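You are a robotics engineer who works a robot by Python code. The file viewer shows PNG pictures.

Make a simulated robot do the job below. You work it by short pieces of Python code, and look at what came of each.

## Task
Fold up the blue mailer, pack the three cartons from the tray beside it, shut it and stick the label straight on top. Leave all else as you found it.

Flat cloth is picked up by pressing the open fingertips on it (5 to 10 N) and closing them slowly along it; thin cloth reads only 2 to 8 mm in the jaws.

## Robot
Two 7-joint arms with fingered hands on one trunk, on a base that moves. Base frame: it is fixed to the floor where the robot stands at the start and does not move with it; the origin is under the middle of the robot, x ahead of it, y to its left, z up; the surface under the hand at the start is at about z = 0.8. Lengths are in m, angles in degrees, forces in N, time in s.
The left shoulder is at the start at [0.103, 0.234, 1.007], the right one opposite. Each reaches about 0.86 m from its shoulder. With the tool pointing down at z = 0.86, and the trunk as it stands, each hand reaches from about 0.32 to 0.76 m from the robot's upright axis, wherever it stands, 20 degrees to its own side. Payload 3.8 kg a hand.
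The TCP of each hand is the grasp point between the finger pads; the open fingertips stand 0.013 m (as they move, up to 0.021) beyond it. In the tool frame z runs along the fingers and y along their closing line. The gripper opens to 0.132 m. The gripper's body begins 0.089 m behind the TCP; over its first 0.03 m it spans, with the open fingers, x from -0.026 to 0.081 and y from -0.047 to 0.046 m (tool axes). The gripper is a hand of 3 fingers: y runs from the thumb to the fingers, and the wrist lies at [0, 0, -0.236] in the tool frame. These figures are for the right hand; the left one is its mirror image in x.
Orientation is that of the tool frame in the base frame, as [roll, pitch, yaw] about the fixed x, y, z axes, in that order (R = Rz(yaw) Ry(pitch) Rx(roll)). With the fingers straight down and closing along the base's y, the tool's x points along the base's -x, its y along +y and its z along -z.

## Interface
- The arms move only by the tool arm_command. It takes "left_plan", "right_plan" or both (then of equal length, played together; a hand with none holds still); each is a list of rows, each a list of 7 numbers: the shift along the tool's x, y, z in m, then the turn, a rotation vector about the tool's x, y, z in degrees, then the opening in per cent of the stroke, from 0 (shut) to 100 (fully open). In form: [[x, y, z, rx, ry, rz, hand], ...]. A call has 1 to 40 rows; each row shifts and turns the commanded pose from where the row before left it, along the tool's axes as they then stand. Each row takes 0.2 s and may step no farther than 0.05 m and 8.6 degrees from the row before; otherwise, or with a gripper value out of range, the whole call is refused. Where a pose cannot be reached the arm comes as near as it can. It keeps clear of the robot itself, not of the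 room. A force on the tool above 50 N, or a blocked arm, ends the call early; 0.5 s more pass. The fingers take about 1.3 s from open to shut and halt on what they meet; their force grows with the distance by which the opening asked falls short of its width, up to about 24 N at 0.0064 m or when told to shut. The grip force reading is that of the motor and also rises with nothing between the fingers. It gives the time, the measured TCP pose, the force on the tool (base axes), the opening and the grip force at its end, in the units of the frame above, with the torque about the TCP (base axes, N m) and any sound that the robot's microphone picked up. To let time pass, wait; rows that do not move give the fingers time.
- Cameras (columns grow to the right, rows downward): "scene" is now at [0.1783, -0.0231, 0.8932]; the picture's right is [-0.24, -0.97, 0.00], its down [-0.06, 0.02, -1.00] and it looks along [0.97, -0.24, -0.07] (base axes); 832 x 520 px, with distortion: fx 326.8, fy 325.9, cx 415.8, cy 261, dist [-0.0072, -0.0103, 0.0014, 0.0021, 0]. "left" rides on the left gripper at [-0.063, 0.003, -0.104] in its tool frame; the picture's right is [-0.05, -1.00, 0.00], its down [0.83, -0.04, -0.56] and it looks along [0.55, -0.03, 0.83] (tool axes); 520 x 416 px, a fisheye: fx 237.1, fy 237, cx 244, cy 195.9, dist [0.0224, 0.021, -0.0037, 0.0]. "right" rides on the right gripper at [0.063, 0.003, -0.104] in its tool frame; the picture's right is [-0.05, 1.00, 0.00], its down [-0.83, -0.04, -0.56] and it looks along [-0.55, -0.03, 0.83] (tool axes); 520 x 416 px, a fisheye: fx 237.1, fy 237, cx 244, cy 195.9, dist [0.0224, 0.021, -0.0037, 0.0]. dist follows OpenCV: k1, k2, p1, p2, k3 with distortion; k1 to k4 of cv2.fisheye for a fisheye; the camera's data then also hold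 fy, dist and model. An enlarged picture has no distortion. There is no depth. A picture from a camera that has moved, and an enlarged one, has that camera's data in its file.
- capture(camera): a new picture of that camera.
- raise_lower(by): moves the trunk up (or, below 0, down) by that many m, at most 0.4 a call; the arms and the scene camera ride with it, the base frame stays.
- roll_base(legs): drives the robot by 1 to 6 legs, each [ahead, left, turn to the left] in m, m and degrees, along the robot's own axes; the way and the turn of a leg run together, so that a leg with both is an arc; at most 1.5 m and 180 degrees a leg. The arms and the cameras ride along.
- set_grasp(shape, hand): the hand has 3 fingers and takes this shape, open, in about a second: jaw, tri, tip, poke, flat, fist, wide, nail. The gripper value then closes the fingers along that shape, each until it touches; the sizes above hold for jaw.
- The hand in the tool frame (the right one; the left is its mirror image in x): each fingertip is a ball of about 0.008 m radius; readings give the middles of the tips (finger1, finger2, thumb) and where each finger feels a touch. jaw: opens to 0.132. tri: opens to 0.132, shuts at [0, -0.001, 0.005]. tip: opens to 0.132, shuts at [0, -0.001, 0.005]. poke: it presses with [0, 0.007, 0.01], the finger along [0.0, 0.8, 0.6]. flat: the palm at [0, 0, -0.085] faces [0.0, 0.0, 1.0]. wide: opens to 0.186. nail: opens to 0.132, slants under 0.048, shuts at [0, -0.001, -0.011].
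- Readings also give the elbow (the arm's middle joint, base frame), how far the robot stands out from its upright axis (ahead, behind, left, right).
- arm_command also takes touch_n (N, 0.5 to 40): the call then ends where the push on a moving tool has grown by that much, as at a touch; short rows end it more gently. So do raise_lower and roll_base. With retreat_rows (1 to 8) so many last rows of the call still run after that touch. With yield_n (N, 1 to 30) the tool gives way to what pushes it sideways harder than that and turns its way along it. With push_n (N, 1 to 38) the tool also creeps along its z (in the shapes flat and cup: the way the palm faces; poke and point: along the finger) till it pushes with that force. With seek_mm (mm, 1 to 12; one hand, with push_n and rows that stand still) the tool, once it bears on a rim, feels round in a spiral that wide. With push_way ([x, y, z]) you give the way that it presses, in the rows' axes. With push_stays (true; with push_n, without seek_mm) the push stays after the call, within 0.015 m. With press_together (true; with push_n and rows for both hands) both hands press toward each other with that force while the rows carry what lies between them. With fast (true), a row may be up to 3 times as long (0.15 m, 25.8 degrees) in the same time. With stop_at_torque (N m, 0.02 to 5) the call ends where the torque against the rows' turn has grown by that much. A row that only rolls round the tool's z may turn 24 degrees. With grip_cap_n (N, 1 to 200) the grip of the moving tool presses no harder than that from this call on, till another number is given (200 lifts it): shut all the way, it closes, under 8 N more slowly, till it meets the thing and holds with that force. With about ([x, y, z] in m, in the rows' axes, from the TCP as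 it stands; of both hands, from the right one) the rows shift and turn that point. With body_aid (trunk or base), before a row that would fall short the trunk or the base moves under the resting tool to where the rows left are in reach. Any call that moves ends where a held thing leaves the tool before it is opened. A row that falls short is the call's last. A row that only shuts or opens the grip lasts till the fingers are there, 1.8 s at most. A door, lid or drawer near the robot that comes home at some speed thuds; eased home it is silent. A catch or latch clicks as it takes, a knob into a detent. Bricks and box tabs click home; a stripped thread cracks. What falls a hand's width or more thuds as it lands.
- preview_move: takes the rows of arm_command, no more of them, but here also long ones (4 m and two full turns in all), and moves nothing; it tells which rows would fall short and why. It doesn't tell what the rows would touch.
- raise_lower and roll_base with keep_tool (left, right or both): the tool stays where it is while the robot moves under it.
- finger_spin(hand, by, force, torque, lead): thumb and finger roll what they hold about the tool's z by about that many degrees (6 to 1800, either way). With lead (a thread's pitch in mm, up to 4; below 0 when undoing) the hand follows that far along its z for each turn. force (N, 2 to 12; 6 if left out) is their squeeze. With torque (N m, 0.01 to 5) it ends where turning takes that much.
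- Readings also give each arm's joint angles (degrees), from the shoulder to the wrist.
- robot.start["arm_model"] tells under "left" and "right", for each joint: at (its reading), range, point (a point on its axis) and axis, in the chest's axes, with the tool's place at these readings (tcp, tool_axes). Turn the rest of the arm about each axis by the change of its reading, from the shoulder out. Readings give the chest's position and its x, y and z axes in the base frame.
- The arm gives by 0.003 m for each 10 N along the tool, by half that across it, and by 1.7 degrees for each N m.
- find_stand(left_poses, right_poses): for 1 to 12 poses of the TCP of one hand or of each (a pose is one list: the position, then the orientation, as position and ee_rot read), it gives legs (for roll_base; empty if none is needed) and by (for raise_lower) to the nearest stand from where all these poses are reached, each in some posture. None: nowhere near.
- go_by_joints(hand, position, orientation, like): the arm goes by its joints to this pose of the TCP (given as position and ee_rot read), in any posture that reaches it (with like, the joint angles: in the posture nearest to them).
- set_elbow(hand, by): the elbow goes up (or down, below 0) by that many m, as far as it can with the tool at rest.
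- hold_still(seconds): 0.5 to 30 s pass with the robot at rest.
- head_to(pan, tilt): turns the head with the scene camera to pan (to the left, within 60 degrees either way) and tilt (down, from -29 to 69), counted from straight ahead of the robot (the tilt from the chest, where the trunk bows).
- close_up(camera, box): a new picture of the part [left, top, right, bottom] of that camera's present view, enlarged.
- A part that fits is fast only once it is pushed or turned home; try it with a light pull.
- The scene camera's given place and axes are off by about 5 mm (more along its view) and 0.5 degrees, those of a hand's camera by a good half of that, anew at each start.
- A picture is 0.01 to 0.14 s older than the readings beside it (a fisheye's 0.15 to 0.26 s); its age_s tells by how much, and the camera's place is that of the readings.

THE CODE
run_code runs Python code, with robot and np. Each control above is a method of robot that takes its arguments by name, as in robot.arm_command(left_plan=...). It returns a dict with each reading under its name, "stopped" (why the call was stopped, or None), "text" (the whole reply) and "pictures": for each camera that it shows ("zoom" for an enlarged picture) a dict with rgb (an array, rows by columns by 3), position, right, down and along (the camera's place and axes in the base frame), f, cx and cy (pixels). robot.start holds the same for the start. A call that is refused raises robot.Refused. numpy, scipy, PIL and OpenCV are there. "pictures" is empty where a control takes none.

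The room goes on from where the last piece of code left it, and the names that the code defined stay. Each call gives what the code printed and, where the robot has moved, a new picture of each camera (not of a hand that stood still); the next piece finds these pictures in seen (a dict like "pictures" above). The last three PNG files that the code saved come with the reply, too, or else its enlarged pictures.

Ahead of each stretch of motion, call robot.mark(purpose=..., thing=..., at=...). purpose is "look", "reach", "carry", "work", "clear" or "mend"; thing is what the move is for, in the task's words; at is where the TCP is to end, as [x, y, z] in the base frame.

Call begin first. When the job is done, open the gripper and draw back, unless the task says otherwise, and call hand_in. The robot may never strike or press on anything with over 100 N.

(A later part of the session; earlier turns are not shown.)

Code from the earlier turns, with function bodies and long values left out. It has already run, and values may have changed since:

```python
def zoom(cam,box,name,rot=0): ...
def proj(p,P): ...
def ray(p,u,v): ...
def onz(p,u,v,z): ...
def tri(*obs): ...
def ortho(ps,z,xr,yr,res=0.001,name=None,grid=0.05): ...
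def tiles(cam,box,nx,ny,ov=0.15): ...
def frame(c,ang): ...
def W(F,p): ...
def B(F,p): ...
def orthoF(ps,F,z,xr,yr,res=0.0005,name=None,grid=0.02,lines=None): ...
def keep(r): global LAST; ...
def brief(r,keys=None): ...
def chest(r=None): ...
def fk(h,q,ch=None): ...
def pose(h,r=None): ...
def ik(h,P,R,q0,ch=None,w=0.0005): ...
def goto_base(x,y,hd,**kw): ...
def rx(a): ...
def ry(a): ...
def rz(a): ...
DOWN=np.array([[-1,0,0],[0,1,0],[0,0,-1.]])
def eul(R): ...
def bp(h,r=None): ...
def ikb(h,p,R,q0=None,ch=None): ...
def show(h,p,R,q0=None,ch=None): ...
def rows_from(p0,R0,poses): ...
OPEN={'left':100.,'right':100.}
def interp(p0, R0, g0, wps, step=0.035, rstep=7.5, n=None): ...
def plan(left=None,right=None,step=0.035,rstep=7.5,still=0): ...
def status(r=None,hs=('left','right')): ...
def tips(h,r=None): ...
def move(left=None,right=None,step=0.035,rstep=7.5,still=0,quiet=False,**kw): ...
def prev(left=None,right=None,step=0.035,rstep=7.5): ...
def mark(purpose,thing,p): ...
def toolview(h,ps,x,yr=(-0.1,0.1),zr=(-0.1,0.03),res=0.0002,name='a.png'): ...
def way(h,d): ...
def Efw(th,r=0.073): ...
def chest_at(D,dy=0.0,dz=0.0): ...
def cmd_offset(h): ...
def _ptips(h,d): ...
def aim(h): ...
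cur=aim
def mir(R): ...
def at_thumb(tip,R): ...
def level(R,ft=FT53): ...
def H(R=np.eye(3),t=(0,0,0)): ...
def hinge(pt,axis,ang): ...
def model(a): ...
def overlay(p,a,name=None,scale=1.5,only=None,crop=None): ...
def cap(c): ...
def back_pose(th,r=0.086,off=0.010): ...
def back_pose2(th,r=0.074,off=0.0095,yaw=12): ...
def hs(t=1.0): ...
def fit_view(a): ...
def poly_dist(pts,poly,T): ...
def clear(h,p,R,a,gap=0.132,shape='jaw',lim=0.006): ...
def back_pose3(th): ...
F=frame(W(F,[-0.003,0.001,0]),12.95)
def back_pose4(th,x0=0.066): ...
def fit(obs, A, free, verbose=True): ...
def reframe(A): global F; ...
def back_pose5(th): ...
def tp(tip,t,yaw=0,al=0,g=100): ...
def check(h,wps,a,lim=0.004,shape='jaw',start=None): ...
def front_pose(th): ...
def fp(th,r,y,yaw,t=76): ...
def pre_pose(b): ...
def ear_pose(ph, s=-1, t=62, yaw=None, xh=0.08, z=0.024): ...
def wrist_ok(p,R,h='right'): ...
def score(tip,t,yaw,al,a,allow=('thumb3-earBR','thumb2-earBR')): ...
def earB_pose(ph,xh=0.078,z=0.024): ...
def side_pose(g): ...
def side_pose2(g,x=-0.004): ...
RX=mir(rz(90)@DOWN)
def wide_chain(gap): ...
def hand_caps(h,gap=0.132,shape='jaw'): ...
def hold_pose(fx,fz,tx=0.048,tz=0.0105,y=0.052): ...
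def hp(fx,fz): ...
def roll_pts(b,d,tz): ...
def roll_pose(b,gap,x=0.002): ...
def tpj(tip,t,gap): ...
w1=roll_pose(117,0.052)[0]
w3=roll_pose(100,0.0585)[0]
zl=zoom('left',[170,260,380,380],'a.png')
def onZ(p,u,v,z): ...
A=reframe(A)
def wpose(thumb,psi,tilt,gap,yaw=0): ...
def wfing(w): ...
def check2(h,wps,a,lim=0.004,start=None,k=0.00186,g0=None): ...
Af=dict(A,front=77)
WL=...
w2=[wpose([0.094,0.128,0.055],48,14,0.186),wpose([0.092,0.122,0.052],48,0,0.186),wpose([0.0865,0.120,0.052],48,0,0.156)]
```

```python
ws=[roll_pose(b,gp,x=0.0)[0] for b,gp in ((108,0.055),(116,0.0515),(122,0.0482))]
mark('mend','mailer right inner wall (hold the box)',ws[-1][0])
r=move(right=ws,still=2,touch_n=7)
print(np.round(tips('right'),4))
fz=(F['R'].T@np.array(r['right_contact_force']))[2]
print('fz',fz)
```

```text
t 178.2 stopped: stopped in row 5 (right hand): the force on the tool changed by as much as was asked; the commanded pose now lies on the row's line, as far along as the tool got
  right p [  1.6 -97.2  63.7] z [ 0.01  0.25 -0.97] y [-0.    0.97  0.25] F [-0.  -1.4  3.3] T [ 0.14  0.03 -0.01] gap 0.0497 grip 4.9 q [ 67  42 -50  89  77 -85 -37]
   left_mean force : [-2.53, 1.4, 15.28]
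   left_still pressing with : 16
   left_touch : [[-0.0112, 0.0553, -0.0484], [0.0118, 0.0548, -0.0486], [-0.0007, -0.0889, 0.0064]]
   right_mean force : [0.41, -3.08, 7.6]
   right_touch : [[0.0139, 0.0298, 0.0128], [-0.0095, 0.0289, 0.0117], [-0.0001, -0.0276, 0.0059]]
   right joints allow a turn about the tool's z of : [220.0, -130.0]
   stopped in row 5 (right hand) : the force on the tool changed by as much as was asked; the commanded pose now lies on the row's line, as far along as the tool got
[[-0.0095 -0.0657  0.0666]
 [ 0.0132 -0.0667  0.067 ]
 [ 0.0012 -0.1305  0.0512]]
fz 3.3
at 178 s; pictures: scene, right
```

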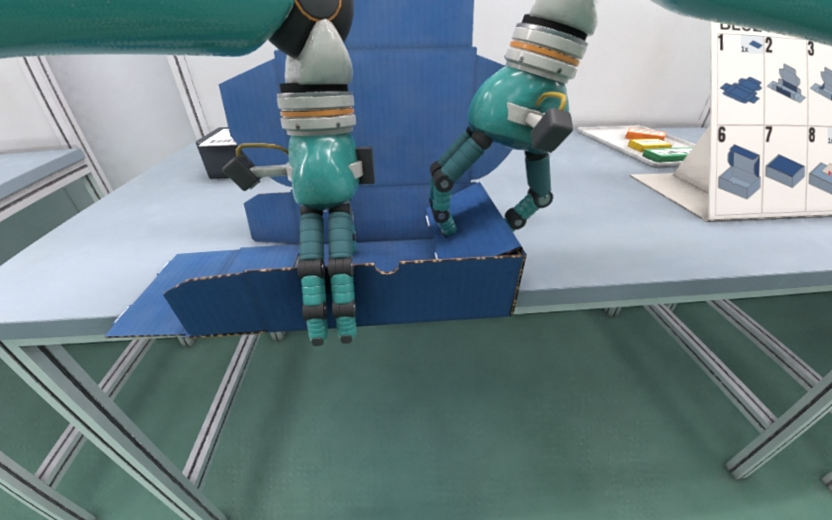

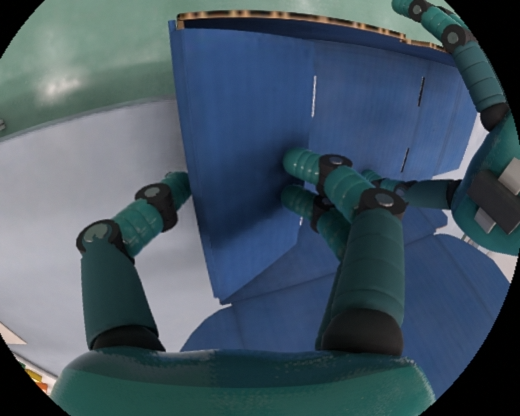

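```python
r=move(right=[(None,None,None)],still=3,push_n=8,push_stays=True,push_way=way('right',[0,0,-1]))
mark('reach','mailer front and back walls (hold upright)',WL[-2][0])
r=move(left=WL[:-1],step=0.03,still=0)
status(hs=('right',))
A.update(front=77,innerR=115,stripR=15,sideR=90)
sc=cap('scene'); overlay(sc,A,'a.png'); lc=cap('left'); overlay(lc,A,'b.png',2); rc=cap('right'); overlay(rc,A,'c.png',2)
```

```text
t 179.2 stopped: None
  right p [  0.  -98.   61.4] z [ 0.01  0.25 -0.97] y [-0.    0.97  0.25] F [-1.4 -3.5  7.6] T [ 0.17 -0.02  0.02] gap 0.0493 grip 5.6 q [ 67  42 -50  89  77 -85 -38]
   left_mean force : [-2.87, 0.4, 14.89]
   left_still pressing with : 16
   left_touch : [[-0.0109, 0.0554, -0.0476], [0.0117, 0.0548, -0.0482], [-0.0016, -0.0901, 0.006]]
   right_mean force : [-0.19, -2.79, 5.64]
   right_still pressing with : 8
   right_touch : [[0.0144, 0.0306, 0.0132], [-0.0092, 0.0295, 0.0133], [0.0004, -0.0267, 0.005]]
   right joints allow a turn about the tool's z of : [230.0, -130.0]
t 182.4 stopped: None
  left p [ 21.3 178.4  91.6] z [-0.27 -0.72 -0.64] y [-0.96  0.21  0.18] F [ 0.  -0.4 -0.3] T [0.   0.02 0.  ] gap 0.1857 grip 0.1 q [ 64  46 -43  56 -64  92  10]
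   right_still pressing with : 8
   right_touch : [[0.0146, 0.0291, 0.0118], [-0.009, 0.0291, 0.0112], [-0.0004, -0.0268, 0.0062]]
   left joints allow a turn about the tool's z of : [180.0, -170.0]
t 182.4 stopped: None
  right p [  1.4 -97.6  58.2] z [ 0.01  0.25 -0.97] y [-0.    0.97  0.25] F [ 0.3 -1.3  8.4] T [ 0.1   0.05 -0.02] gap 0.0487 grip 2.8 q [ 67  42 -50  89  77 -85 -38]
   right_still pressing with : 8
   right_touch : [[0.0146, 0.0291, 0.0118], [-0.009, 0.0291, 0.0112], [-0.0004, -0.0268, 0.0062]]
   left joints allow a turn about the tool's z of : [180.0, -170.0]
at 182 s; pictures: scene, right, left, a.png, b.png, c.png
```

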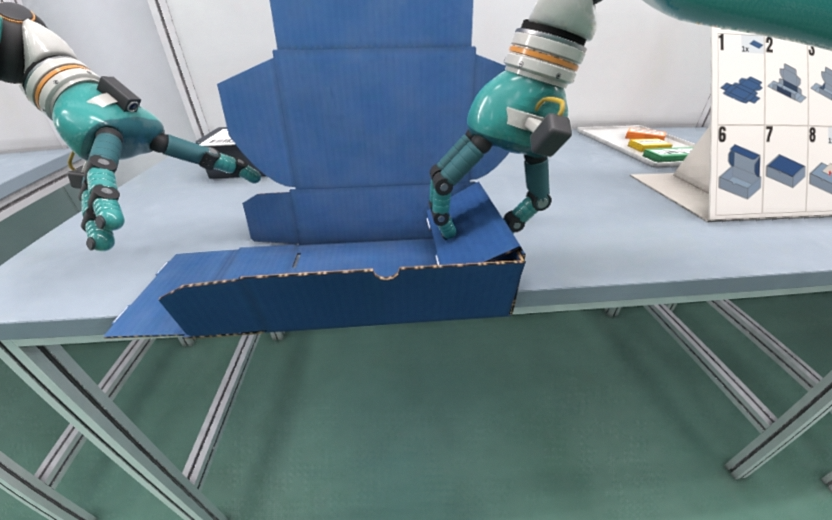

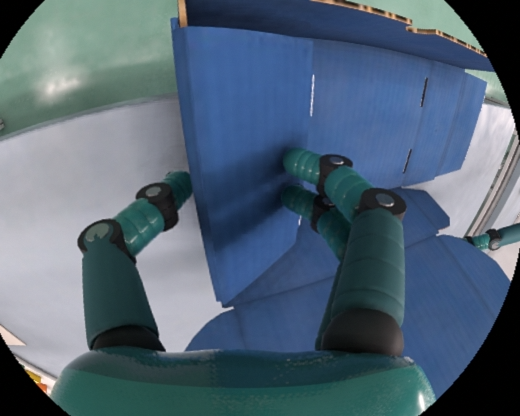

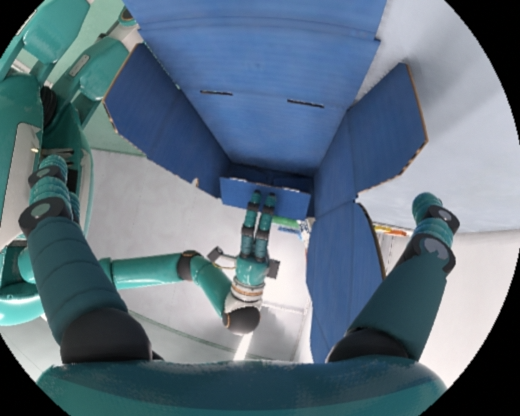

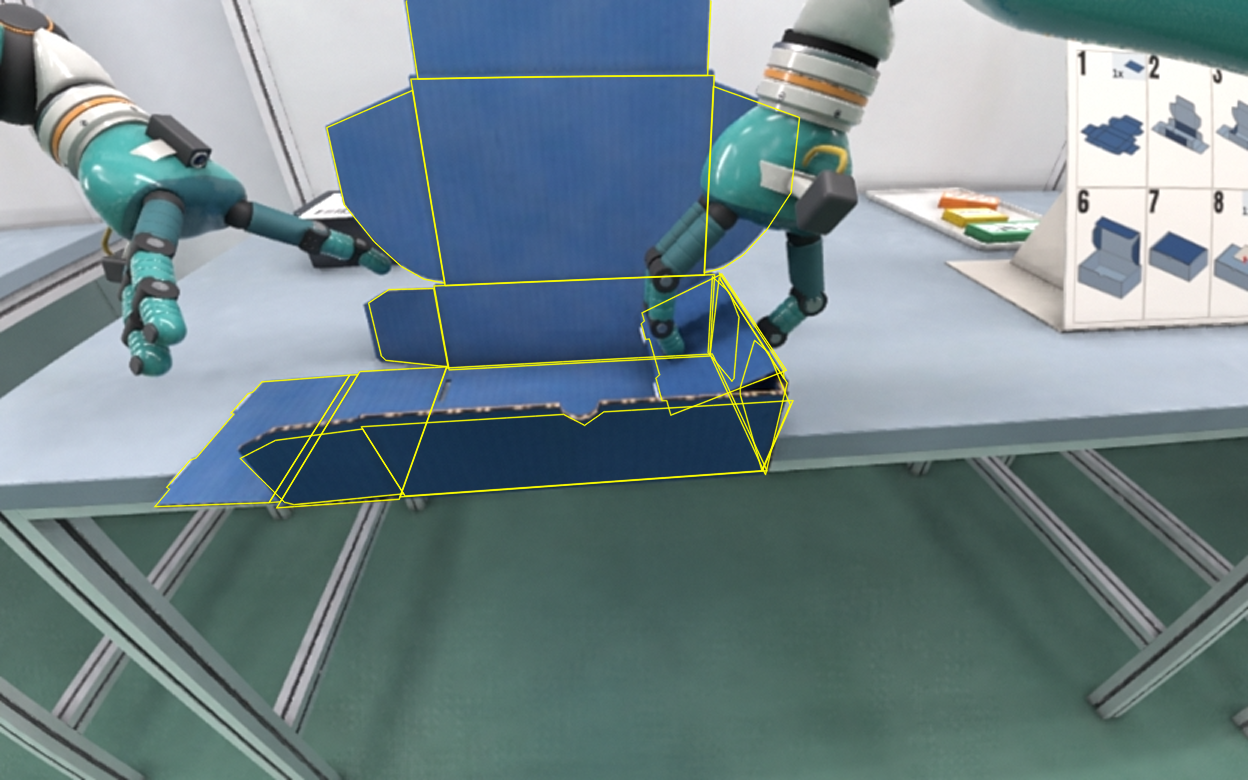

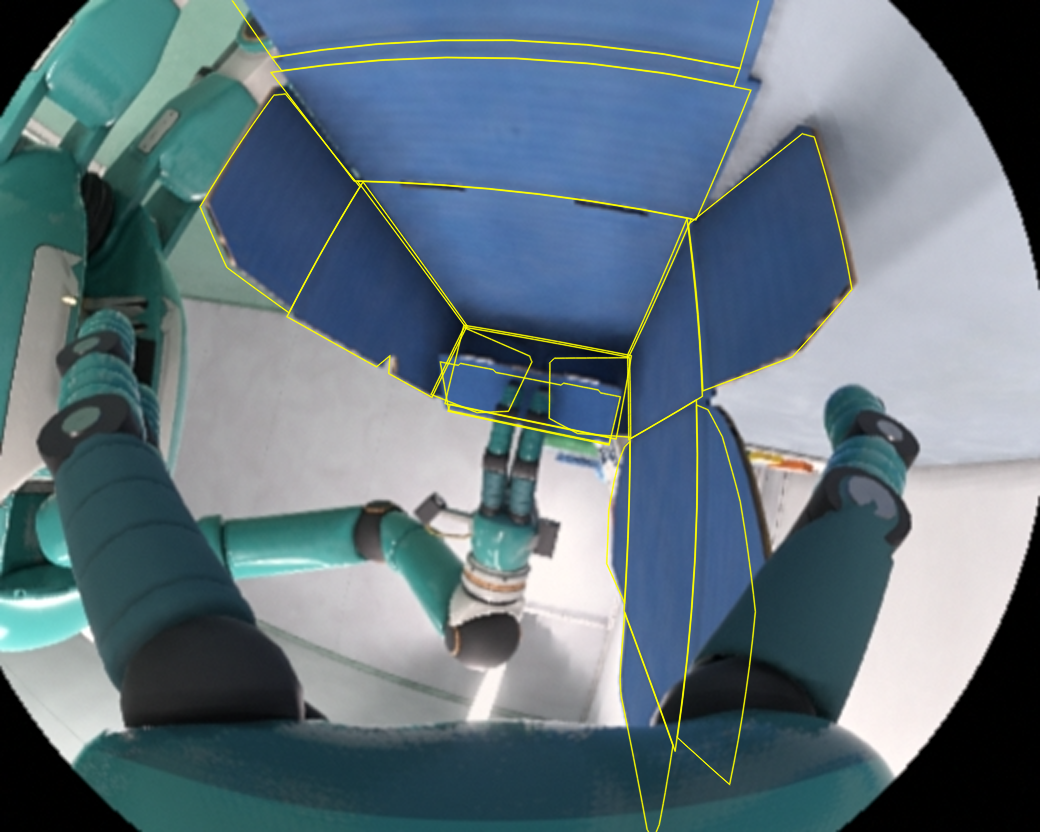

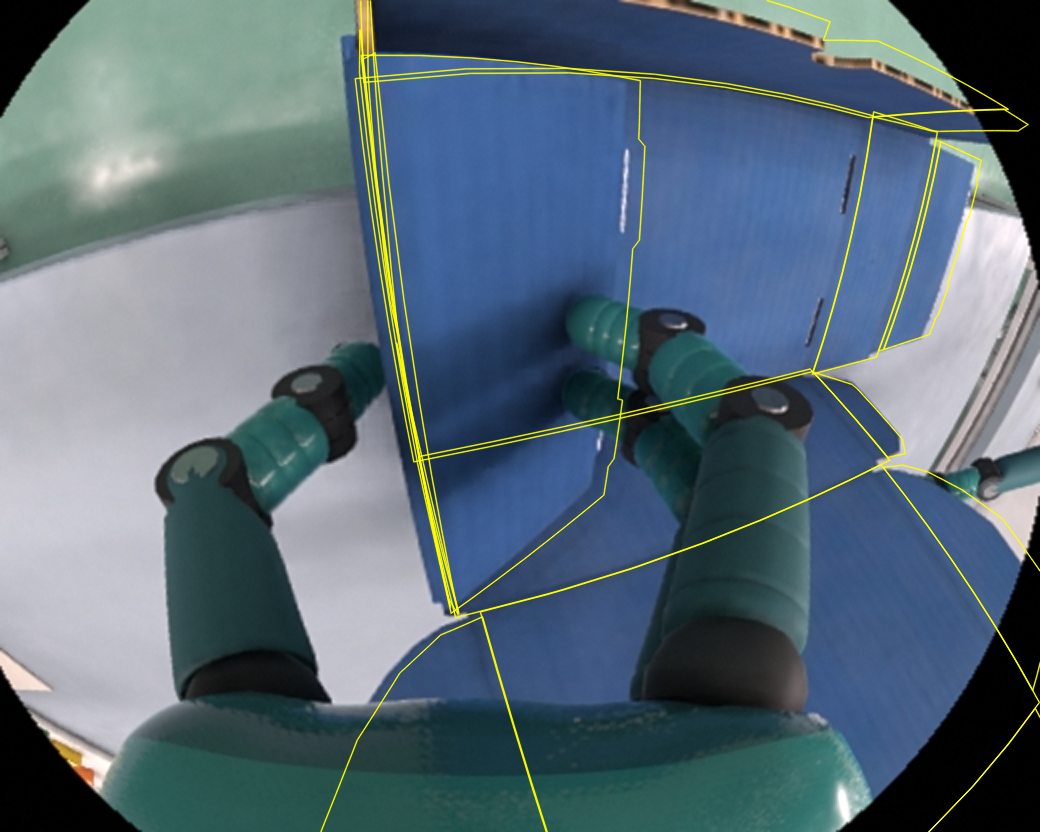

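```python
A.update(front=81,innerR=121)
W2=[wpose([0.119,0.142,0.059],48,16,0.186),wpose([0.097,0.131,0.055],48,15,0.186),wpose([0.094,0.127,0.053],48,8,0.186),wpose([0.094,0.125,0.052],48,2,0.184),wpose([0.0925,0.124,0.052],48,0,0.168)]
for w in W2: print(np.round(w[0],3),wfing(w))
mark('reach','mailer front and back walls (hold upright)',W2[-1][0])
r=move(left=W2,step=0.015,rstep=4,still=2,grip_cap_n=8)
status(hs=('right',)); print(np.round(tips('left'),4))
sc=cap('scene'); overlay(sc,dict(A,earBL=20,earFL=20),'a.png'); lc=cap('left'); overlay(lc,dict(A,earBL=20,earFL=20),'b.png',2)
```

```text
[0.017 0.153 0.068] [array([-0.076,  0.192,  0.088]), array([-0.076,  0.176,  0.105])]
[-0.005  0.14   0.063] [array([-0.099,  0.178,  0.081]), array([-0.099,  0.162,  0.099])]
[-0.009  0.127  0.053] [array([-0.107,  0.156,  0.063]), array([-0.107,  0.14 ,  0.081])]
[-0.007  0.118  0.045] [array([-0.107,  0.138,  0.048]), array([-0.107,  0.122,  0.066])]
[0.    0.119 0.048] [array([-0.092,  0.132,  0.043]), array([-0.092,  0.116,  0.061])]
t 185.3 stopped: None
  left p [  0.3 121.6  48.1] z [-0.01 -0.74 -0.67] y [-1.    0.01  0.  ] F [0.3 3.  2.6] T [ 0.07  0.09 -0.02] gap 0.1789 grip 4.8 q [ 51  50 -43  84 -74  64  24]
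   left_mean force : [-1.15, 2.38, 3.51]
   left_touch : [[-0.0119, 0.0662, -0.0478], [0.0116, 0.0783, -0.0248], [-0.0022, -0.0736, -0.0396]]
   right_mean force : [0.13, -2.03, 6.73]
   right_still pressing with : 8
   right_touch : [[0.0128, 0.0278, 0.0113], [-0.0105, 0.0279, 0.0121], [0.0, -0.0272, 0.006]]
   left joints allow a turn about the tool's z of : [190.0, -220.0]
t 185.3 stopped: None
  right p [  2.1 -96.9  59.5] z [ 0.01  0.25 -0.97] y [-0.    0.97  0.25] F [-0.2 -2.3  6.9] T [0.11 0.03 0.02] gap 0.0483 grip 2.1 q [ 66  42 -50  89  77 -85 -38]
   left_mean force : [-1.15, 2.38, 3.51]
   left_touch : [[-0.0119, 0.0662, -0.0478], [0.0116, 0.0783, -0.0248], [-0.0022, -0.0736, -0.0396]]
   right_mean force : [0.13, -2.03, 6.73]
   right_still pressing with : 8
   right_touch : [[0.0128, 0.0278, 0.0113], [-0.0105, 0.0279, 0.0121], [0.0, -0.0272, 0.006]]
   left joints allow a turn about the tool's z of : [190.0, -220.0]
[[-0.0966  0.1364  0.0459]
 [-0.093   0.1195  0.0624]
 [ 0.0992  0.1303  0.0568]]
at 185 s; pictures: scene, left, a.png, b.png
```

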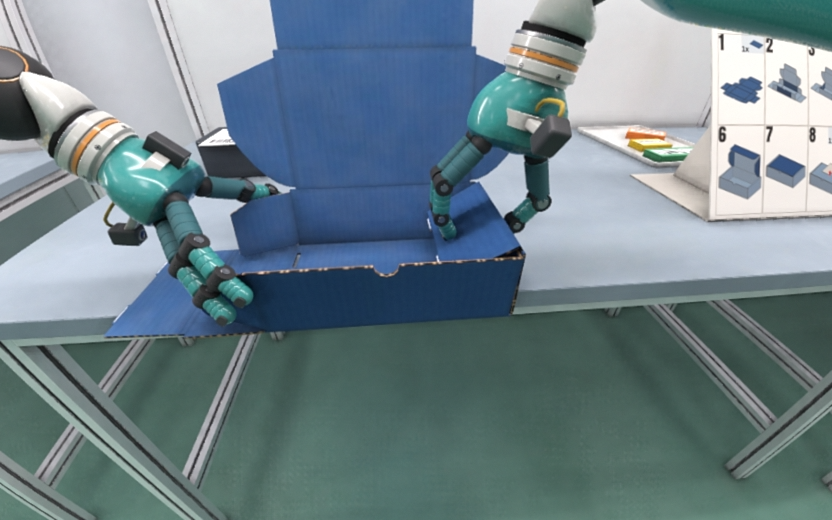

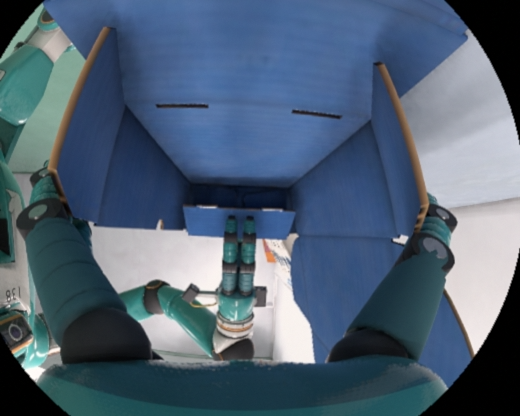

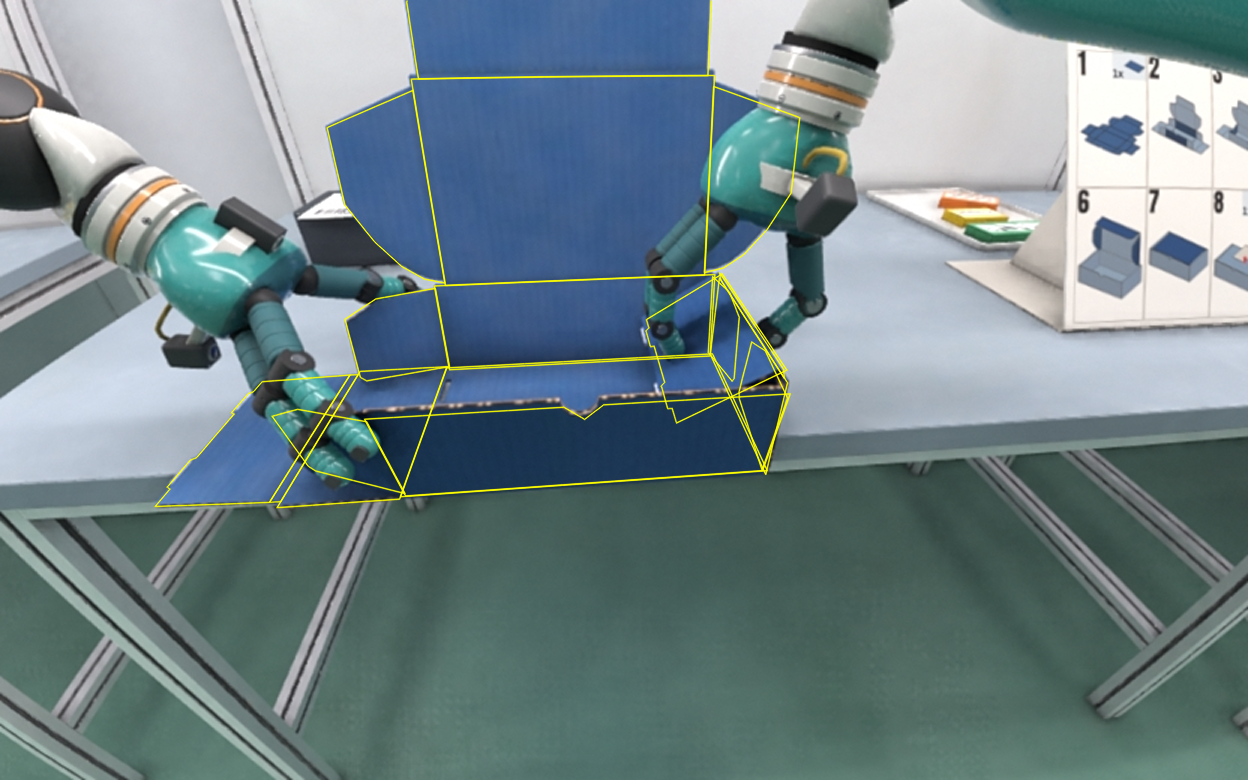

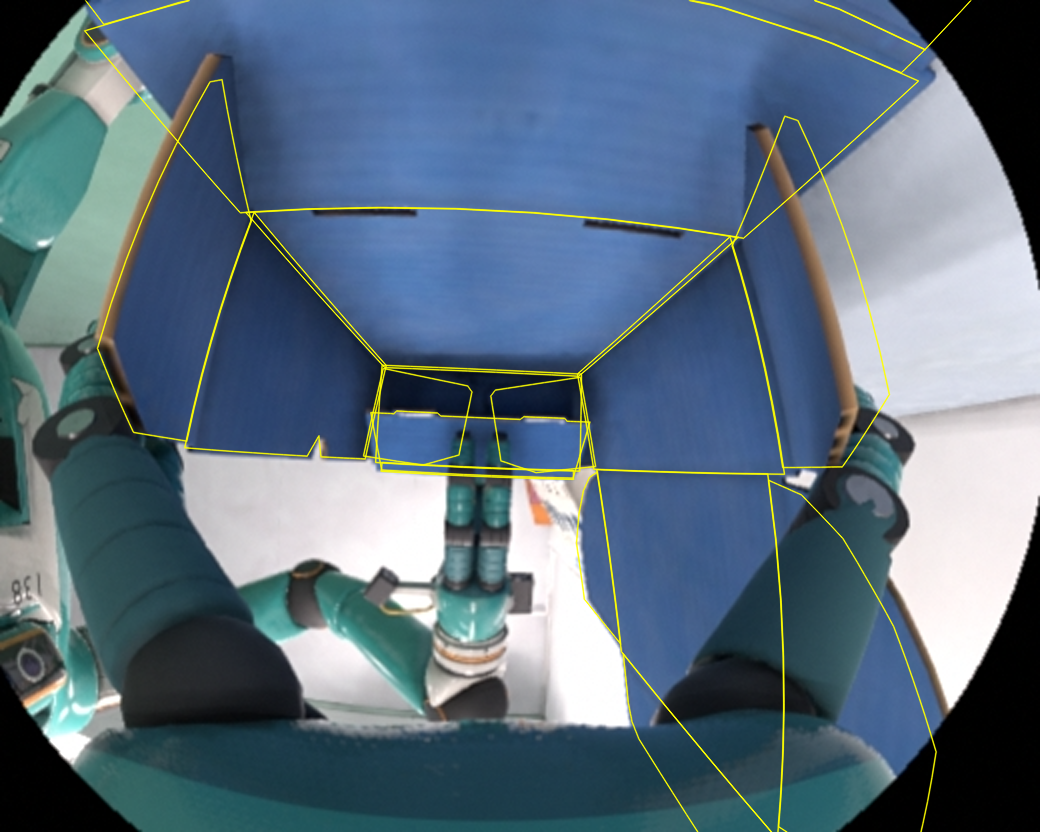

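```python
wl=wpose([0.0835,0.122,0.052],48,0,0.150)
wr=[roll_pose(112,0.0535,x=0.0)[0],roll_pose(106,0.0567,x=0.0)[0]]
mark('mend','mailer front and back walls (hold upright)',wl[0])
r=move(left=[(cur('left')[0]+[0,-0.001,0],None,0.16/0.186*100),wl],right=wr,still=4,grip_cap_n=15)
print(np.round(tips('left'),4)); print(np.round(tips('right'),4))
A.update(front=89,back=89,earBL=28,earFL=25,innerR=106,stripR=40)
sc=cap('scene'); overlay(sc,A,'a.png'); lc=cap('left'); overlay(lc,A,'b.png',2); rc=cap('right'); overlay(rc,A,'c.png',2)
```

```text
t 187.6 stopped: None
  left p [1.000e-01 1.228e+02 5.150e+01] z [-0.   -0.74 -0.67] y [-1.  0. -0.] F [-0.4  1.6  2.8] T [ 0.01 -0.03 -0.05] gap 0.1686 grip 5.3 q [ 51  51 -42  85 -74  64  24]
  right p [ -0.2 -97.7  65.6] z [-0.    0.38 -0.92] y [-0.    0.92  0.38] F [ 0.7 -1.   0.5] T [ 0.03 -0.01  0.05] gap 0.0574 grip 0.0 q [ 63  44 -46  90  81 -81 -42]
   left_mean force : [-0.84, 1.11, 1.56]
   left_touch : [[-0.0126, 0.0652, -0.0431], [0.0092, 0.0732, -0.02], [-0.0028, -0.0732, -0.0335]]
   right_mean force : [0.16, -1.1, -0.29]
   right_touch : [None, None, [-0.0004, -0.0314, 0.0073]]
   left joints allow a turn about the tool's z of : [190.0, -220.0]
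   right joints allow a turn about the tool's z of : [230.0, -130.0]
[[-0.0913  0.1358  0.0467]
 [-0.0836  0.1165  0.0615]
 [ 0.0946  0.1298  0.0574]]
[[-0.0123 -0.0638  0.0755]
 [ 0.0124 -0.0636  0.074 ]
 [-0.0003 -0.1323  0.0469]]
at 188 s; pictures: scene, right, left, a.png, b.png, c.png
```

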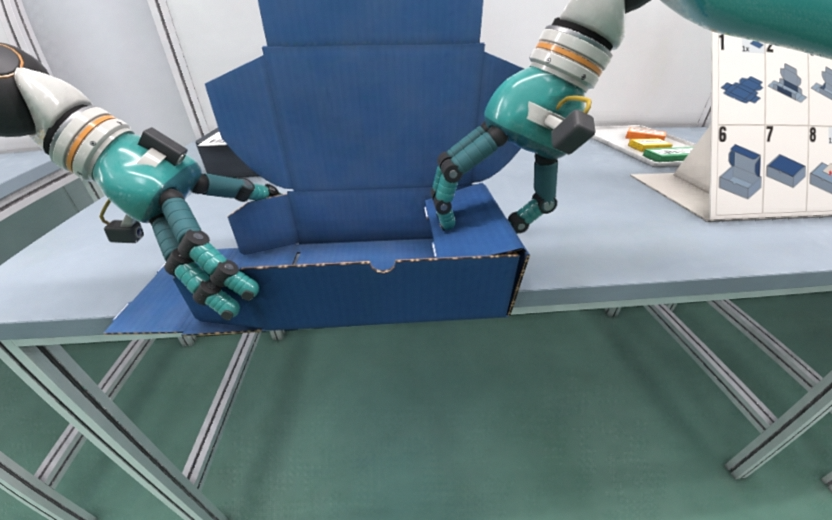

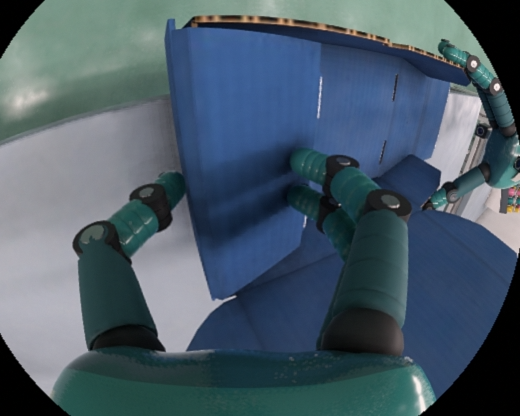

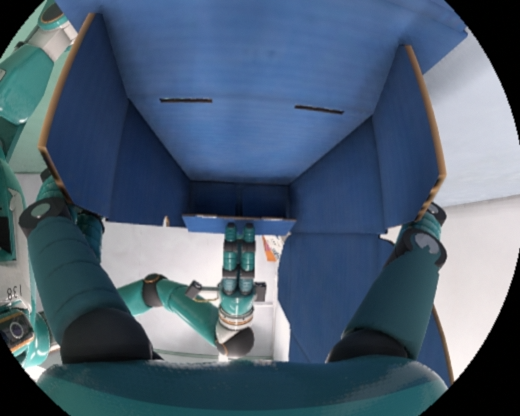

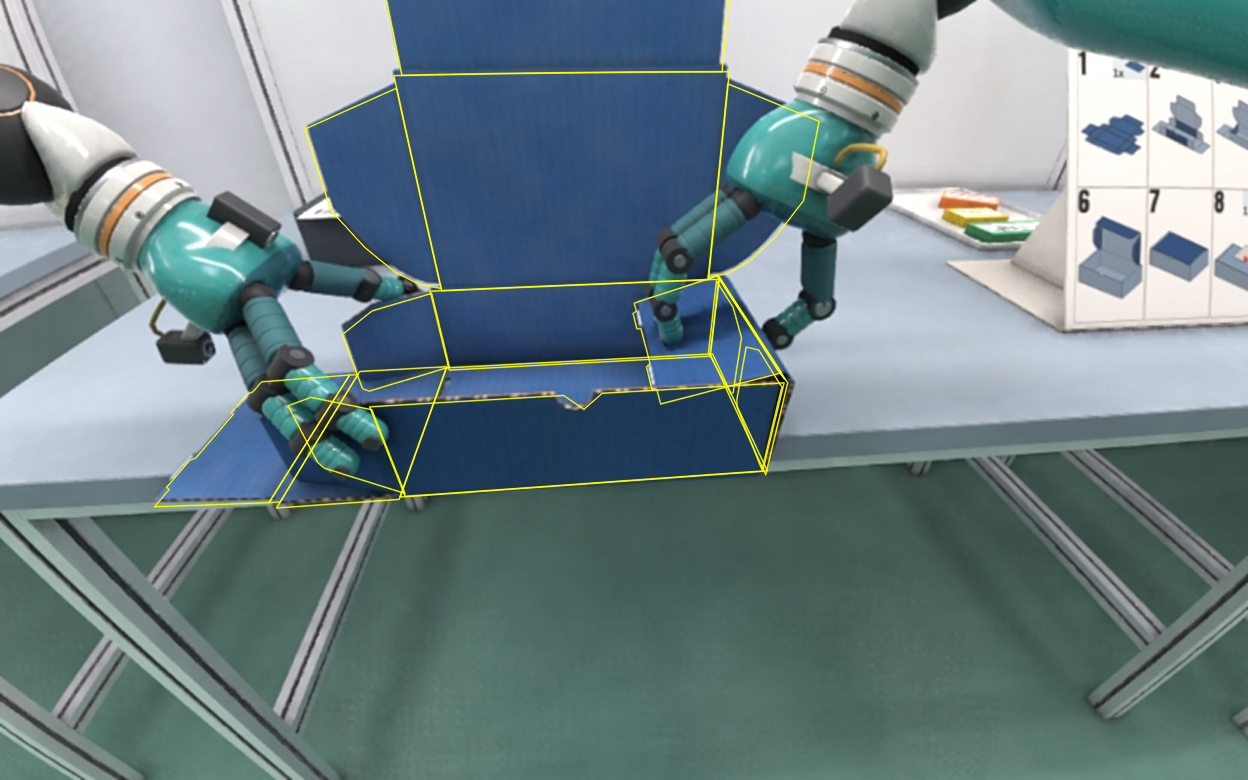

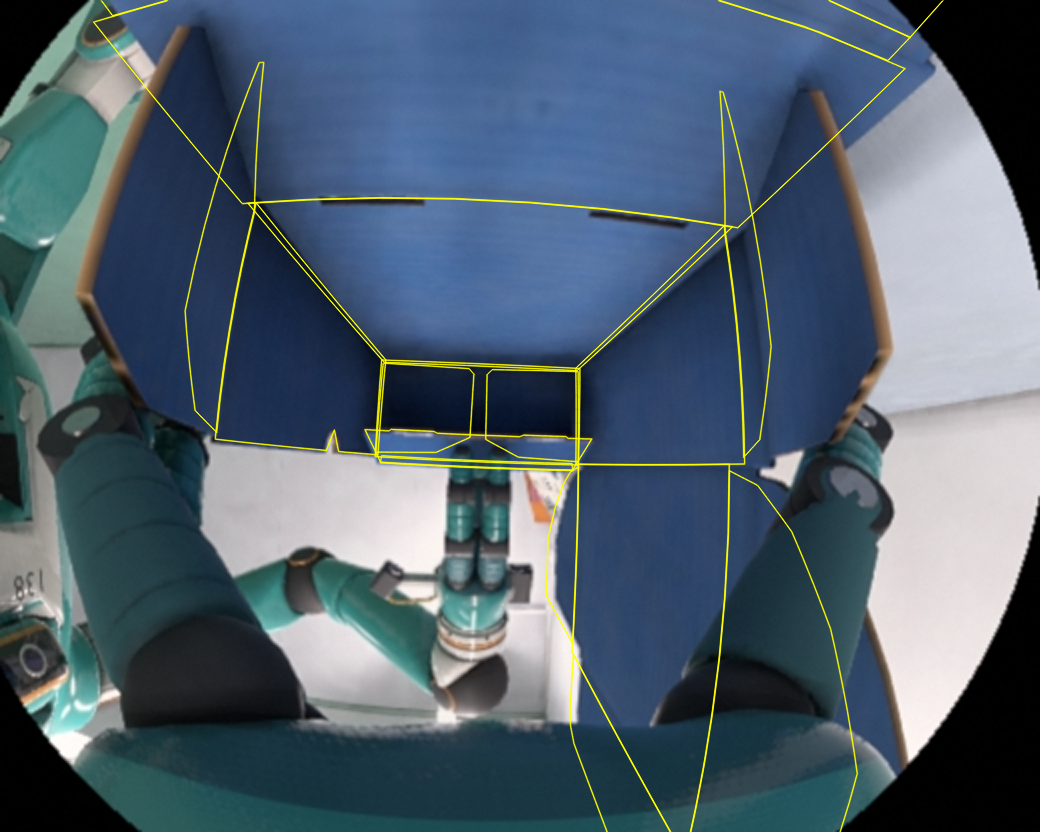

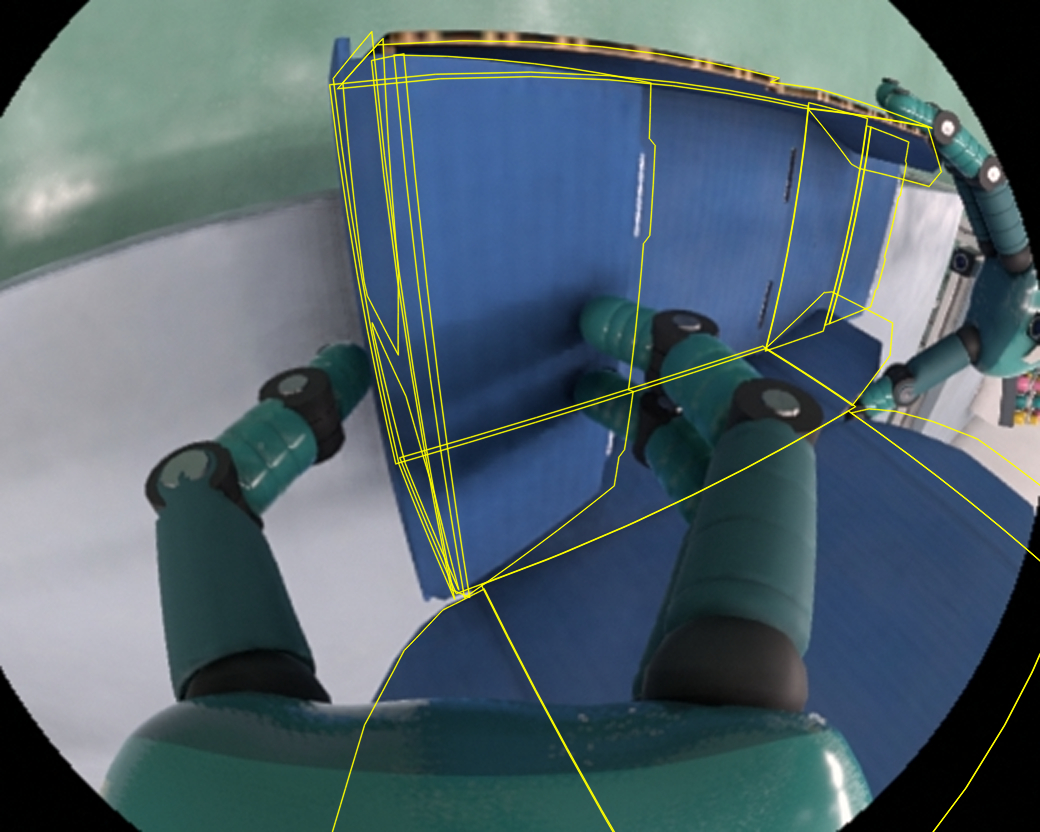

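```python
A=reframe(dict(A,y=0.0015,yaw=-0.5,earBL=14,earFL=12))
def rp(b,gp,dy=0.0015,dz=0):
    w=roll_pose(b,gp,x=0.0)[0]; return (w[0]+[0,dy,dz],w[1],w[2])
ws=[rp(112,0.0533),rp(120,0.049),rp(129,0.044),rp(138,0.039),rp(146,0.034)]
mark('work','mailer right inner wall (roll over)',ws[-1][0])
r=move(right=ws,still=1,touch_n=10)
print(np.round(tips('right'),4))
A.update(innerR=146,stripR=65)
sc=cap('scene'); overlay(sc,A,'a.png'); zl=zoom('left',[160,160,320,260],'b.png'); rc=cap('right'); overlay(rc,A,'c.png',2)
```

```text
centre in bench frame [0.0363 0.0166 0.    ] turned 0.1
t 189.5 stopped: None
  right p [   0.2 -101.2   48.1] z [ 0.01 -0.   -1.  ] y [-0.  1. -0.] F [0.  0.5 2. ] T [-0.02  0.    0.  ] gap 0.0263 grip 1.0 q [ 72  37 -58  86  70 -93 -31]
   left_touch : [[-0.0133, 0.0644, -0.0427], [0.0112, 0.0706, -0.0204], [-0.0017, -0.0726, -0.0319]]
   right_touch : [[0.0118, 0.0139, 0.0078], [-0.0112, 0.0128, 0.008], [0.0, -0.0143, 0.0037]]
   right joints allow a turn about the tool's z of : [220.0, -140.0]
[[-0.0123 -0.0802  0.0434]
 [ 0.0125 -0.0814  0.0436]
 [-0.0002 -0.1239  0.0443]]
at 189 s; pictures: scene, right, left, a.png, b.png, c.png
```

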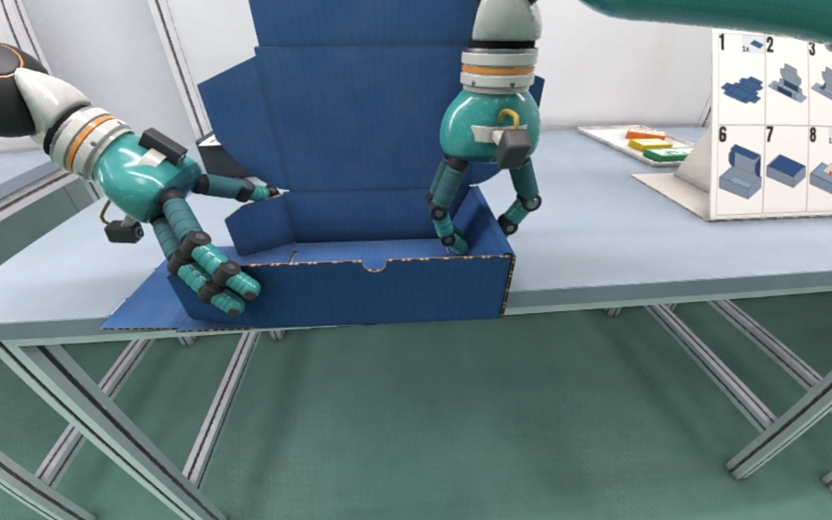

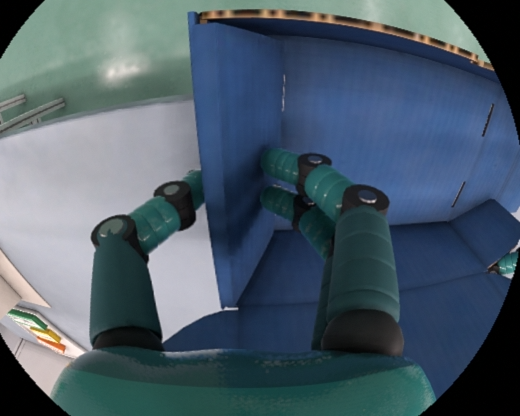

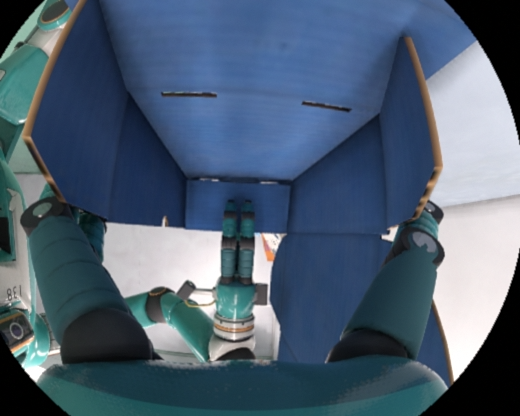

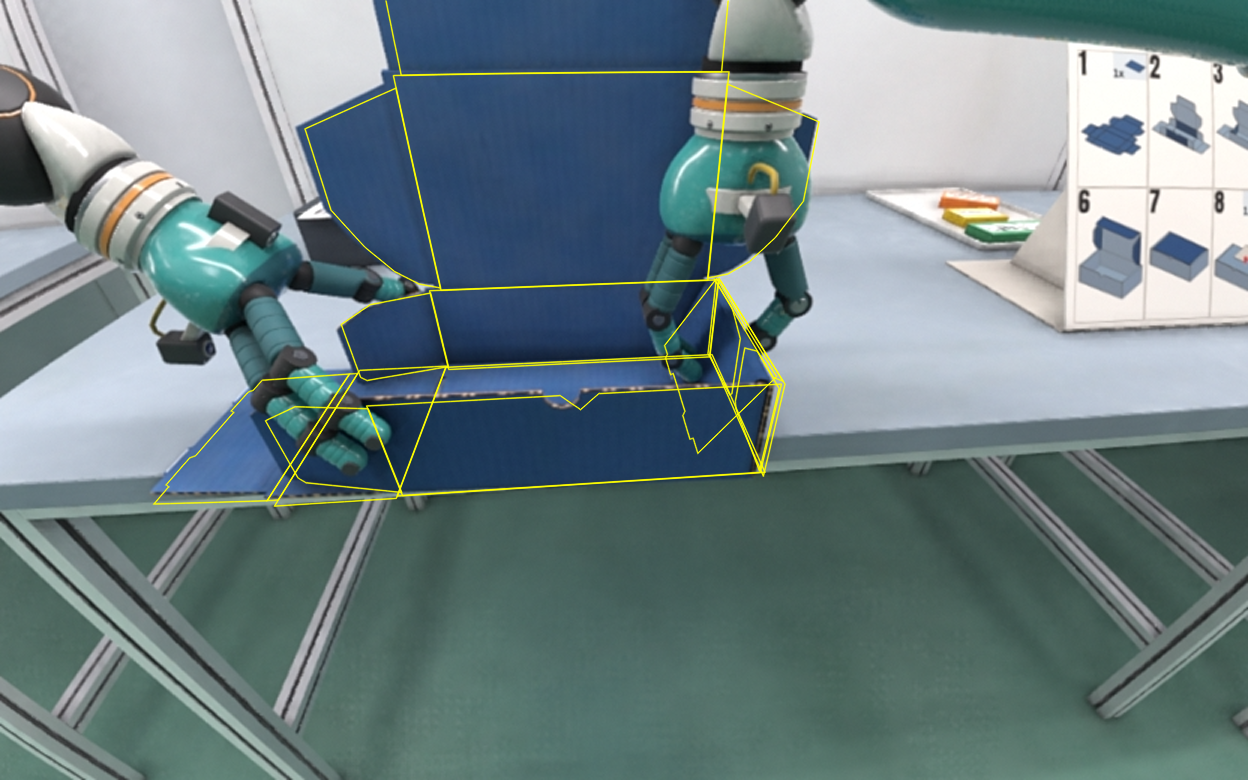

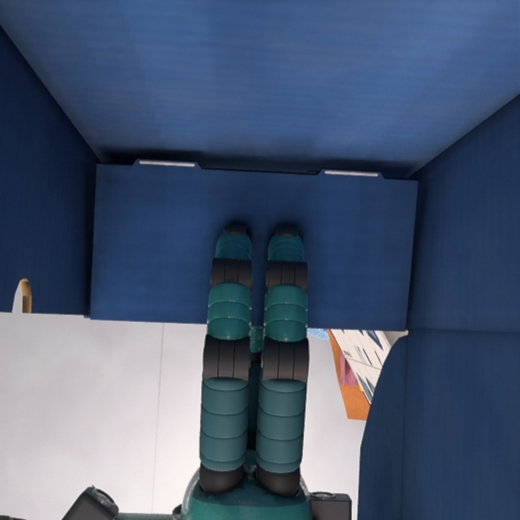

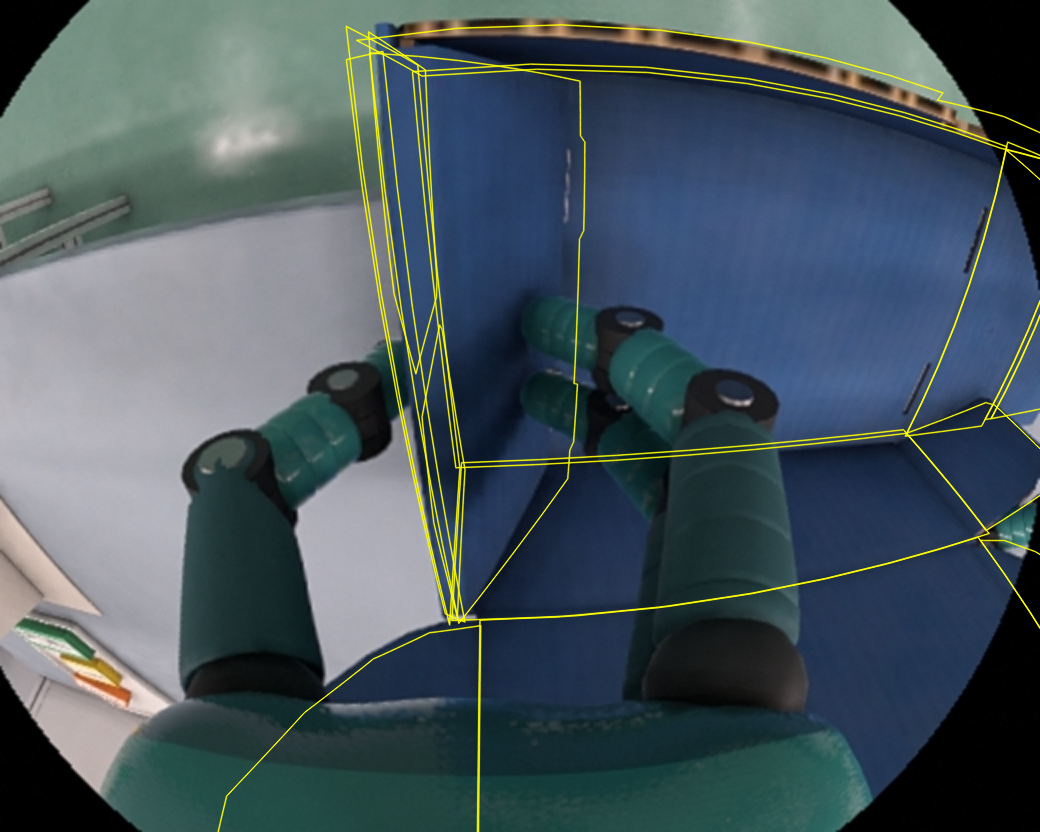

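```python
A=reframe(dict(A,y=0.0055))
p0,R0=cur('right'); print(np.round(p0,4))
R1=rx(-2)@DOWN
ws=[(p0+[0,-0.003,-0.0005],R1,0.020/0.00132),(p0+[0,-0.006,-0.001],R1,0.014/0.00132),(p0+[0,-0.0085,-0.0015],R1,0.005/0.00132)]
mark('work','mailer right inner wall (press against the ears)',ws[-1][0])
r=move(right=ws,still=3,grip_cap_n=18)
print(np.round(tips('right'),4)); print(r['text'][-600:])
A.update(innerR=180,stripR=90)
sc=cap('scene'); overlay(sc,A,'a.png'); zl=zoom('left',[160,150,320,250],'b.png'); zr=zoom('right',[150,0,330,340],'c.png')
```

```text
centre in bench frame [0.0363 0.0221 0.    ] turned 0.1
[ 0.0005 -0.1082  0.0479]
t 190.8 stopped: None
  right p [   0.  -114.1   47.5] z [ 0.   -0.03 -1.  ] y [ 0.    1.   -0.03] F [-1.2  1.7 -0.3] T [ 0.07 -0.01  0.01] gap 0.019 grip 18.2 q [ 73  37 -59  86  70 -94 -31]
   left_mean force : [0.31, -0.99, 2.93]
   left_touch : [[-0.0136, 0.0627, -0.0431], [0.0105, 0.0695, -0.0217], [-0.001, -0.0707, -0.0301]]
   right_mean force : [-0.46, 2.1, -0.13]
   right_touch : [[0.0123, 0.0093, 0.0046], [-0.0114, 0.0082, 0.0055], [-0.0003, -0.0083, 0.0021]]
   right joints allow a turn about the tool's z of : [210.0, -140.0]
[[-0.0123 -0.1     0.0432]
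 [ 0.0123 -0.1011  0.0431]
 [-0.0002 -0.1292  0.0458]]
23, 0.0132, 0.004], [0.0002, -0.015, 0.0022]]
right_touch: [[0.0123, 0.0093, 0.0046], [-0.0114, 0.0082, 0.0055], [-0.0003, -0.0083, 0.0021]]
right_joint angles: [72.8, 37.2, -58.7, 85.8, 69.7, -94.4, -31.3]
right_elbow: [0.2885, -0.5661, 1.0773]
right joints allow a turn about the tool's z of: [210.0, -140.0]
trunk travel left (down, up): [-0.47, 0.012]
robot x, y, heading: [-0.1026, -0.3025, 12.8]
stands out: [0.6, 0.28, 0.52, 0.416]
chest position: [-0.1074, -0.3002, 1.1736]
chest axes: [[0.9589, 0.2191, -0.1802], [-0.2228, 0.9749, 0.0], [0.1757, 0.0402, 0.9836]]
head pan, tilt: [-4.9, 35.9]
at 191 s; pictures: scene, right, a.png, b.png, c.png
```

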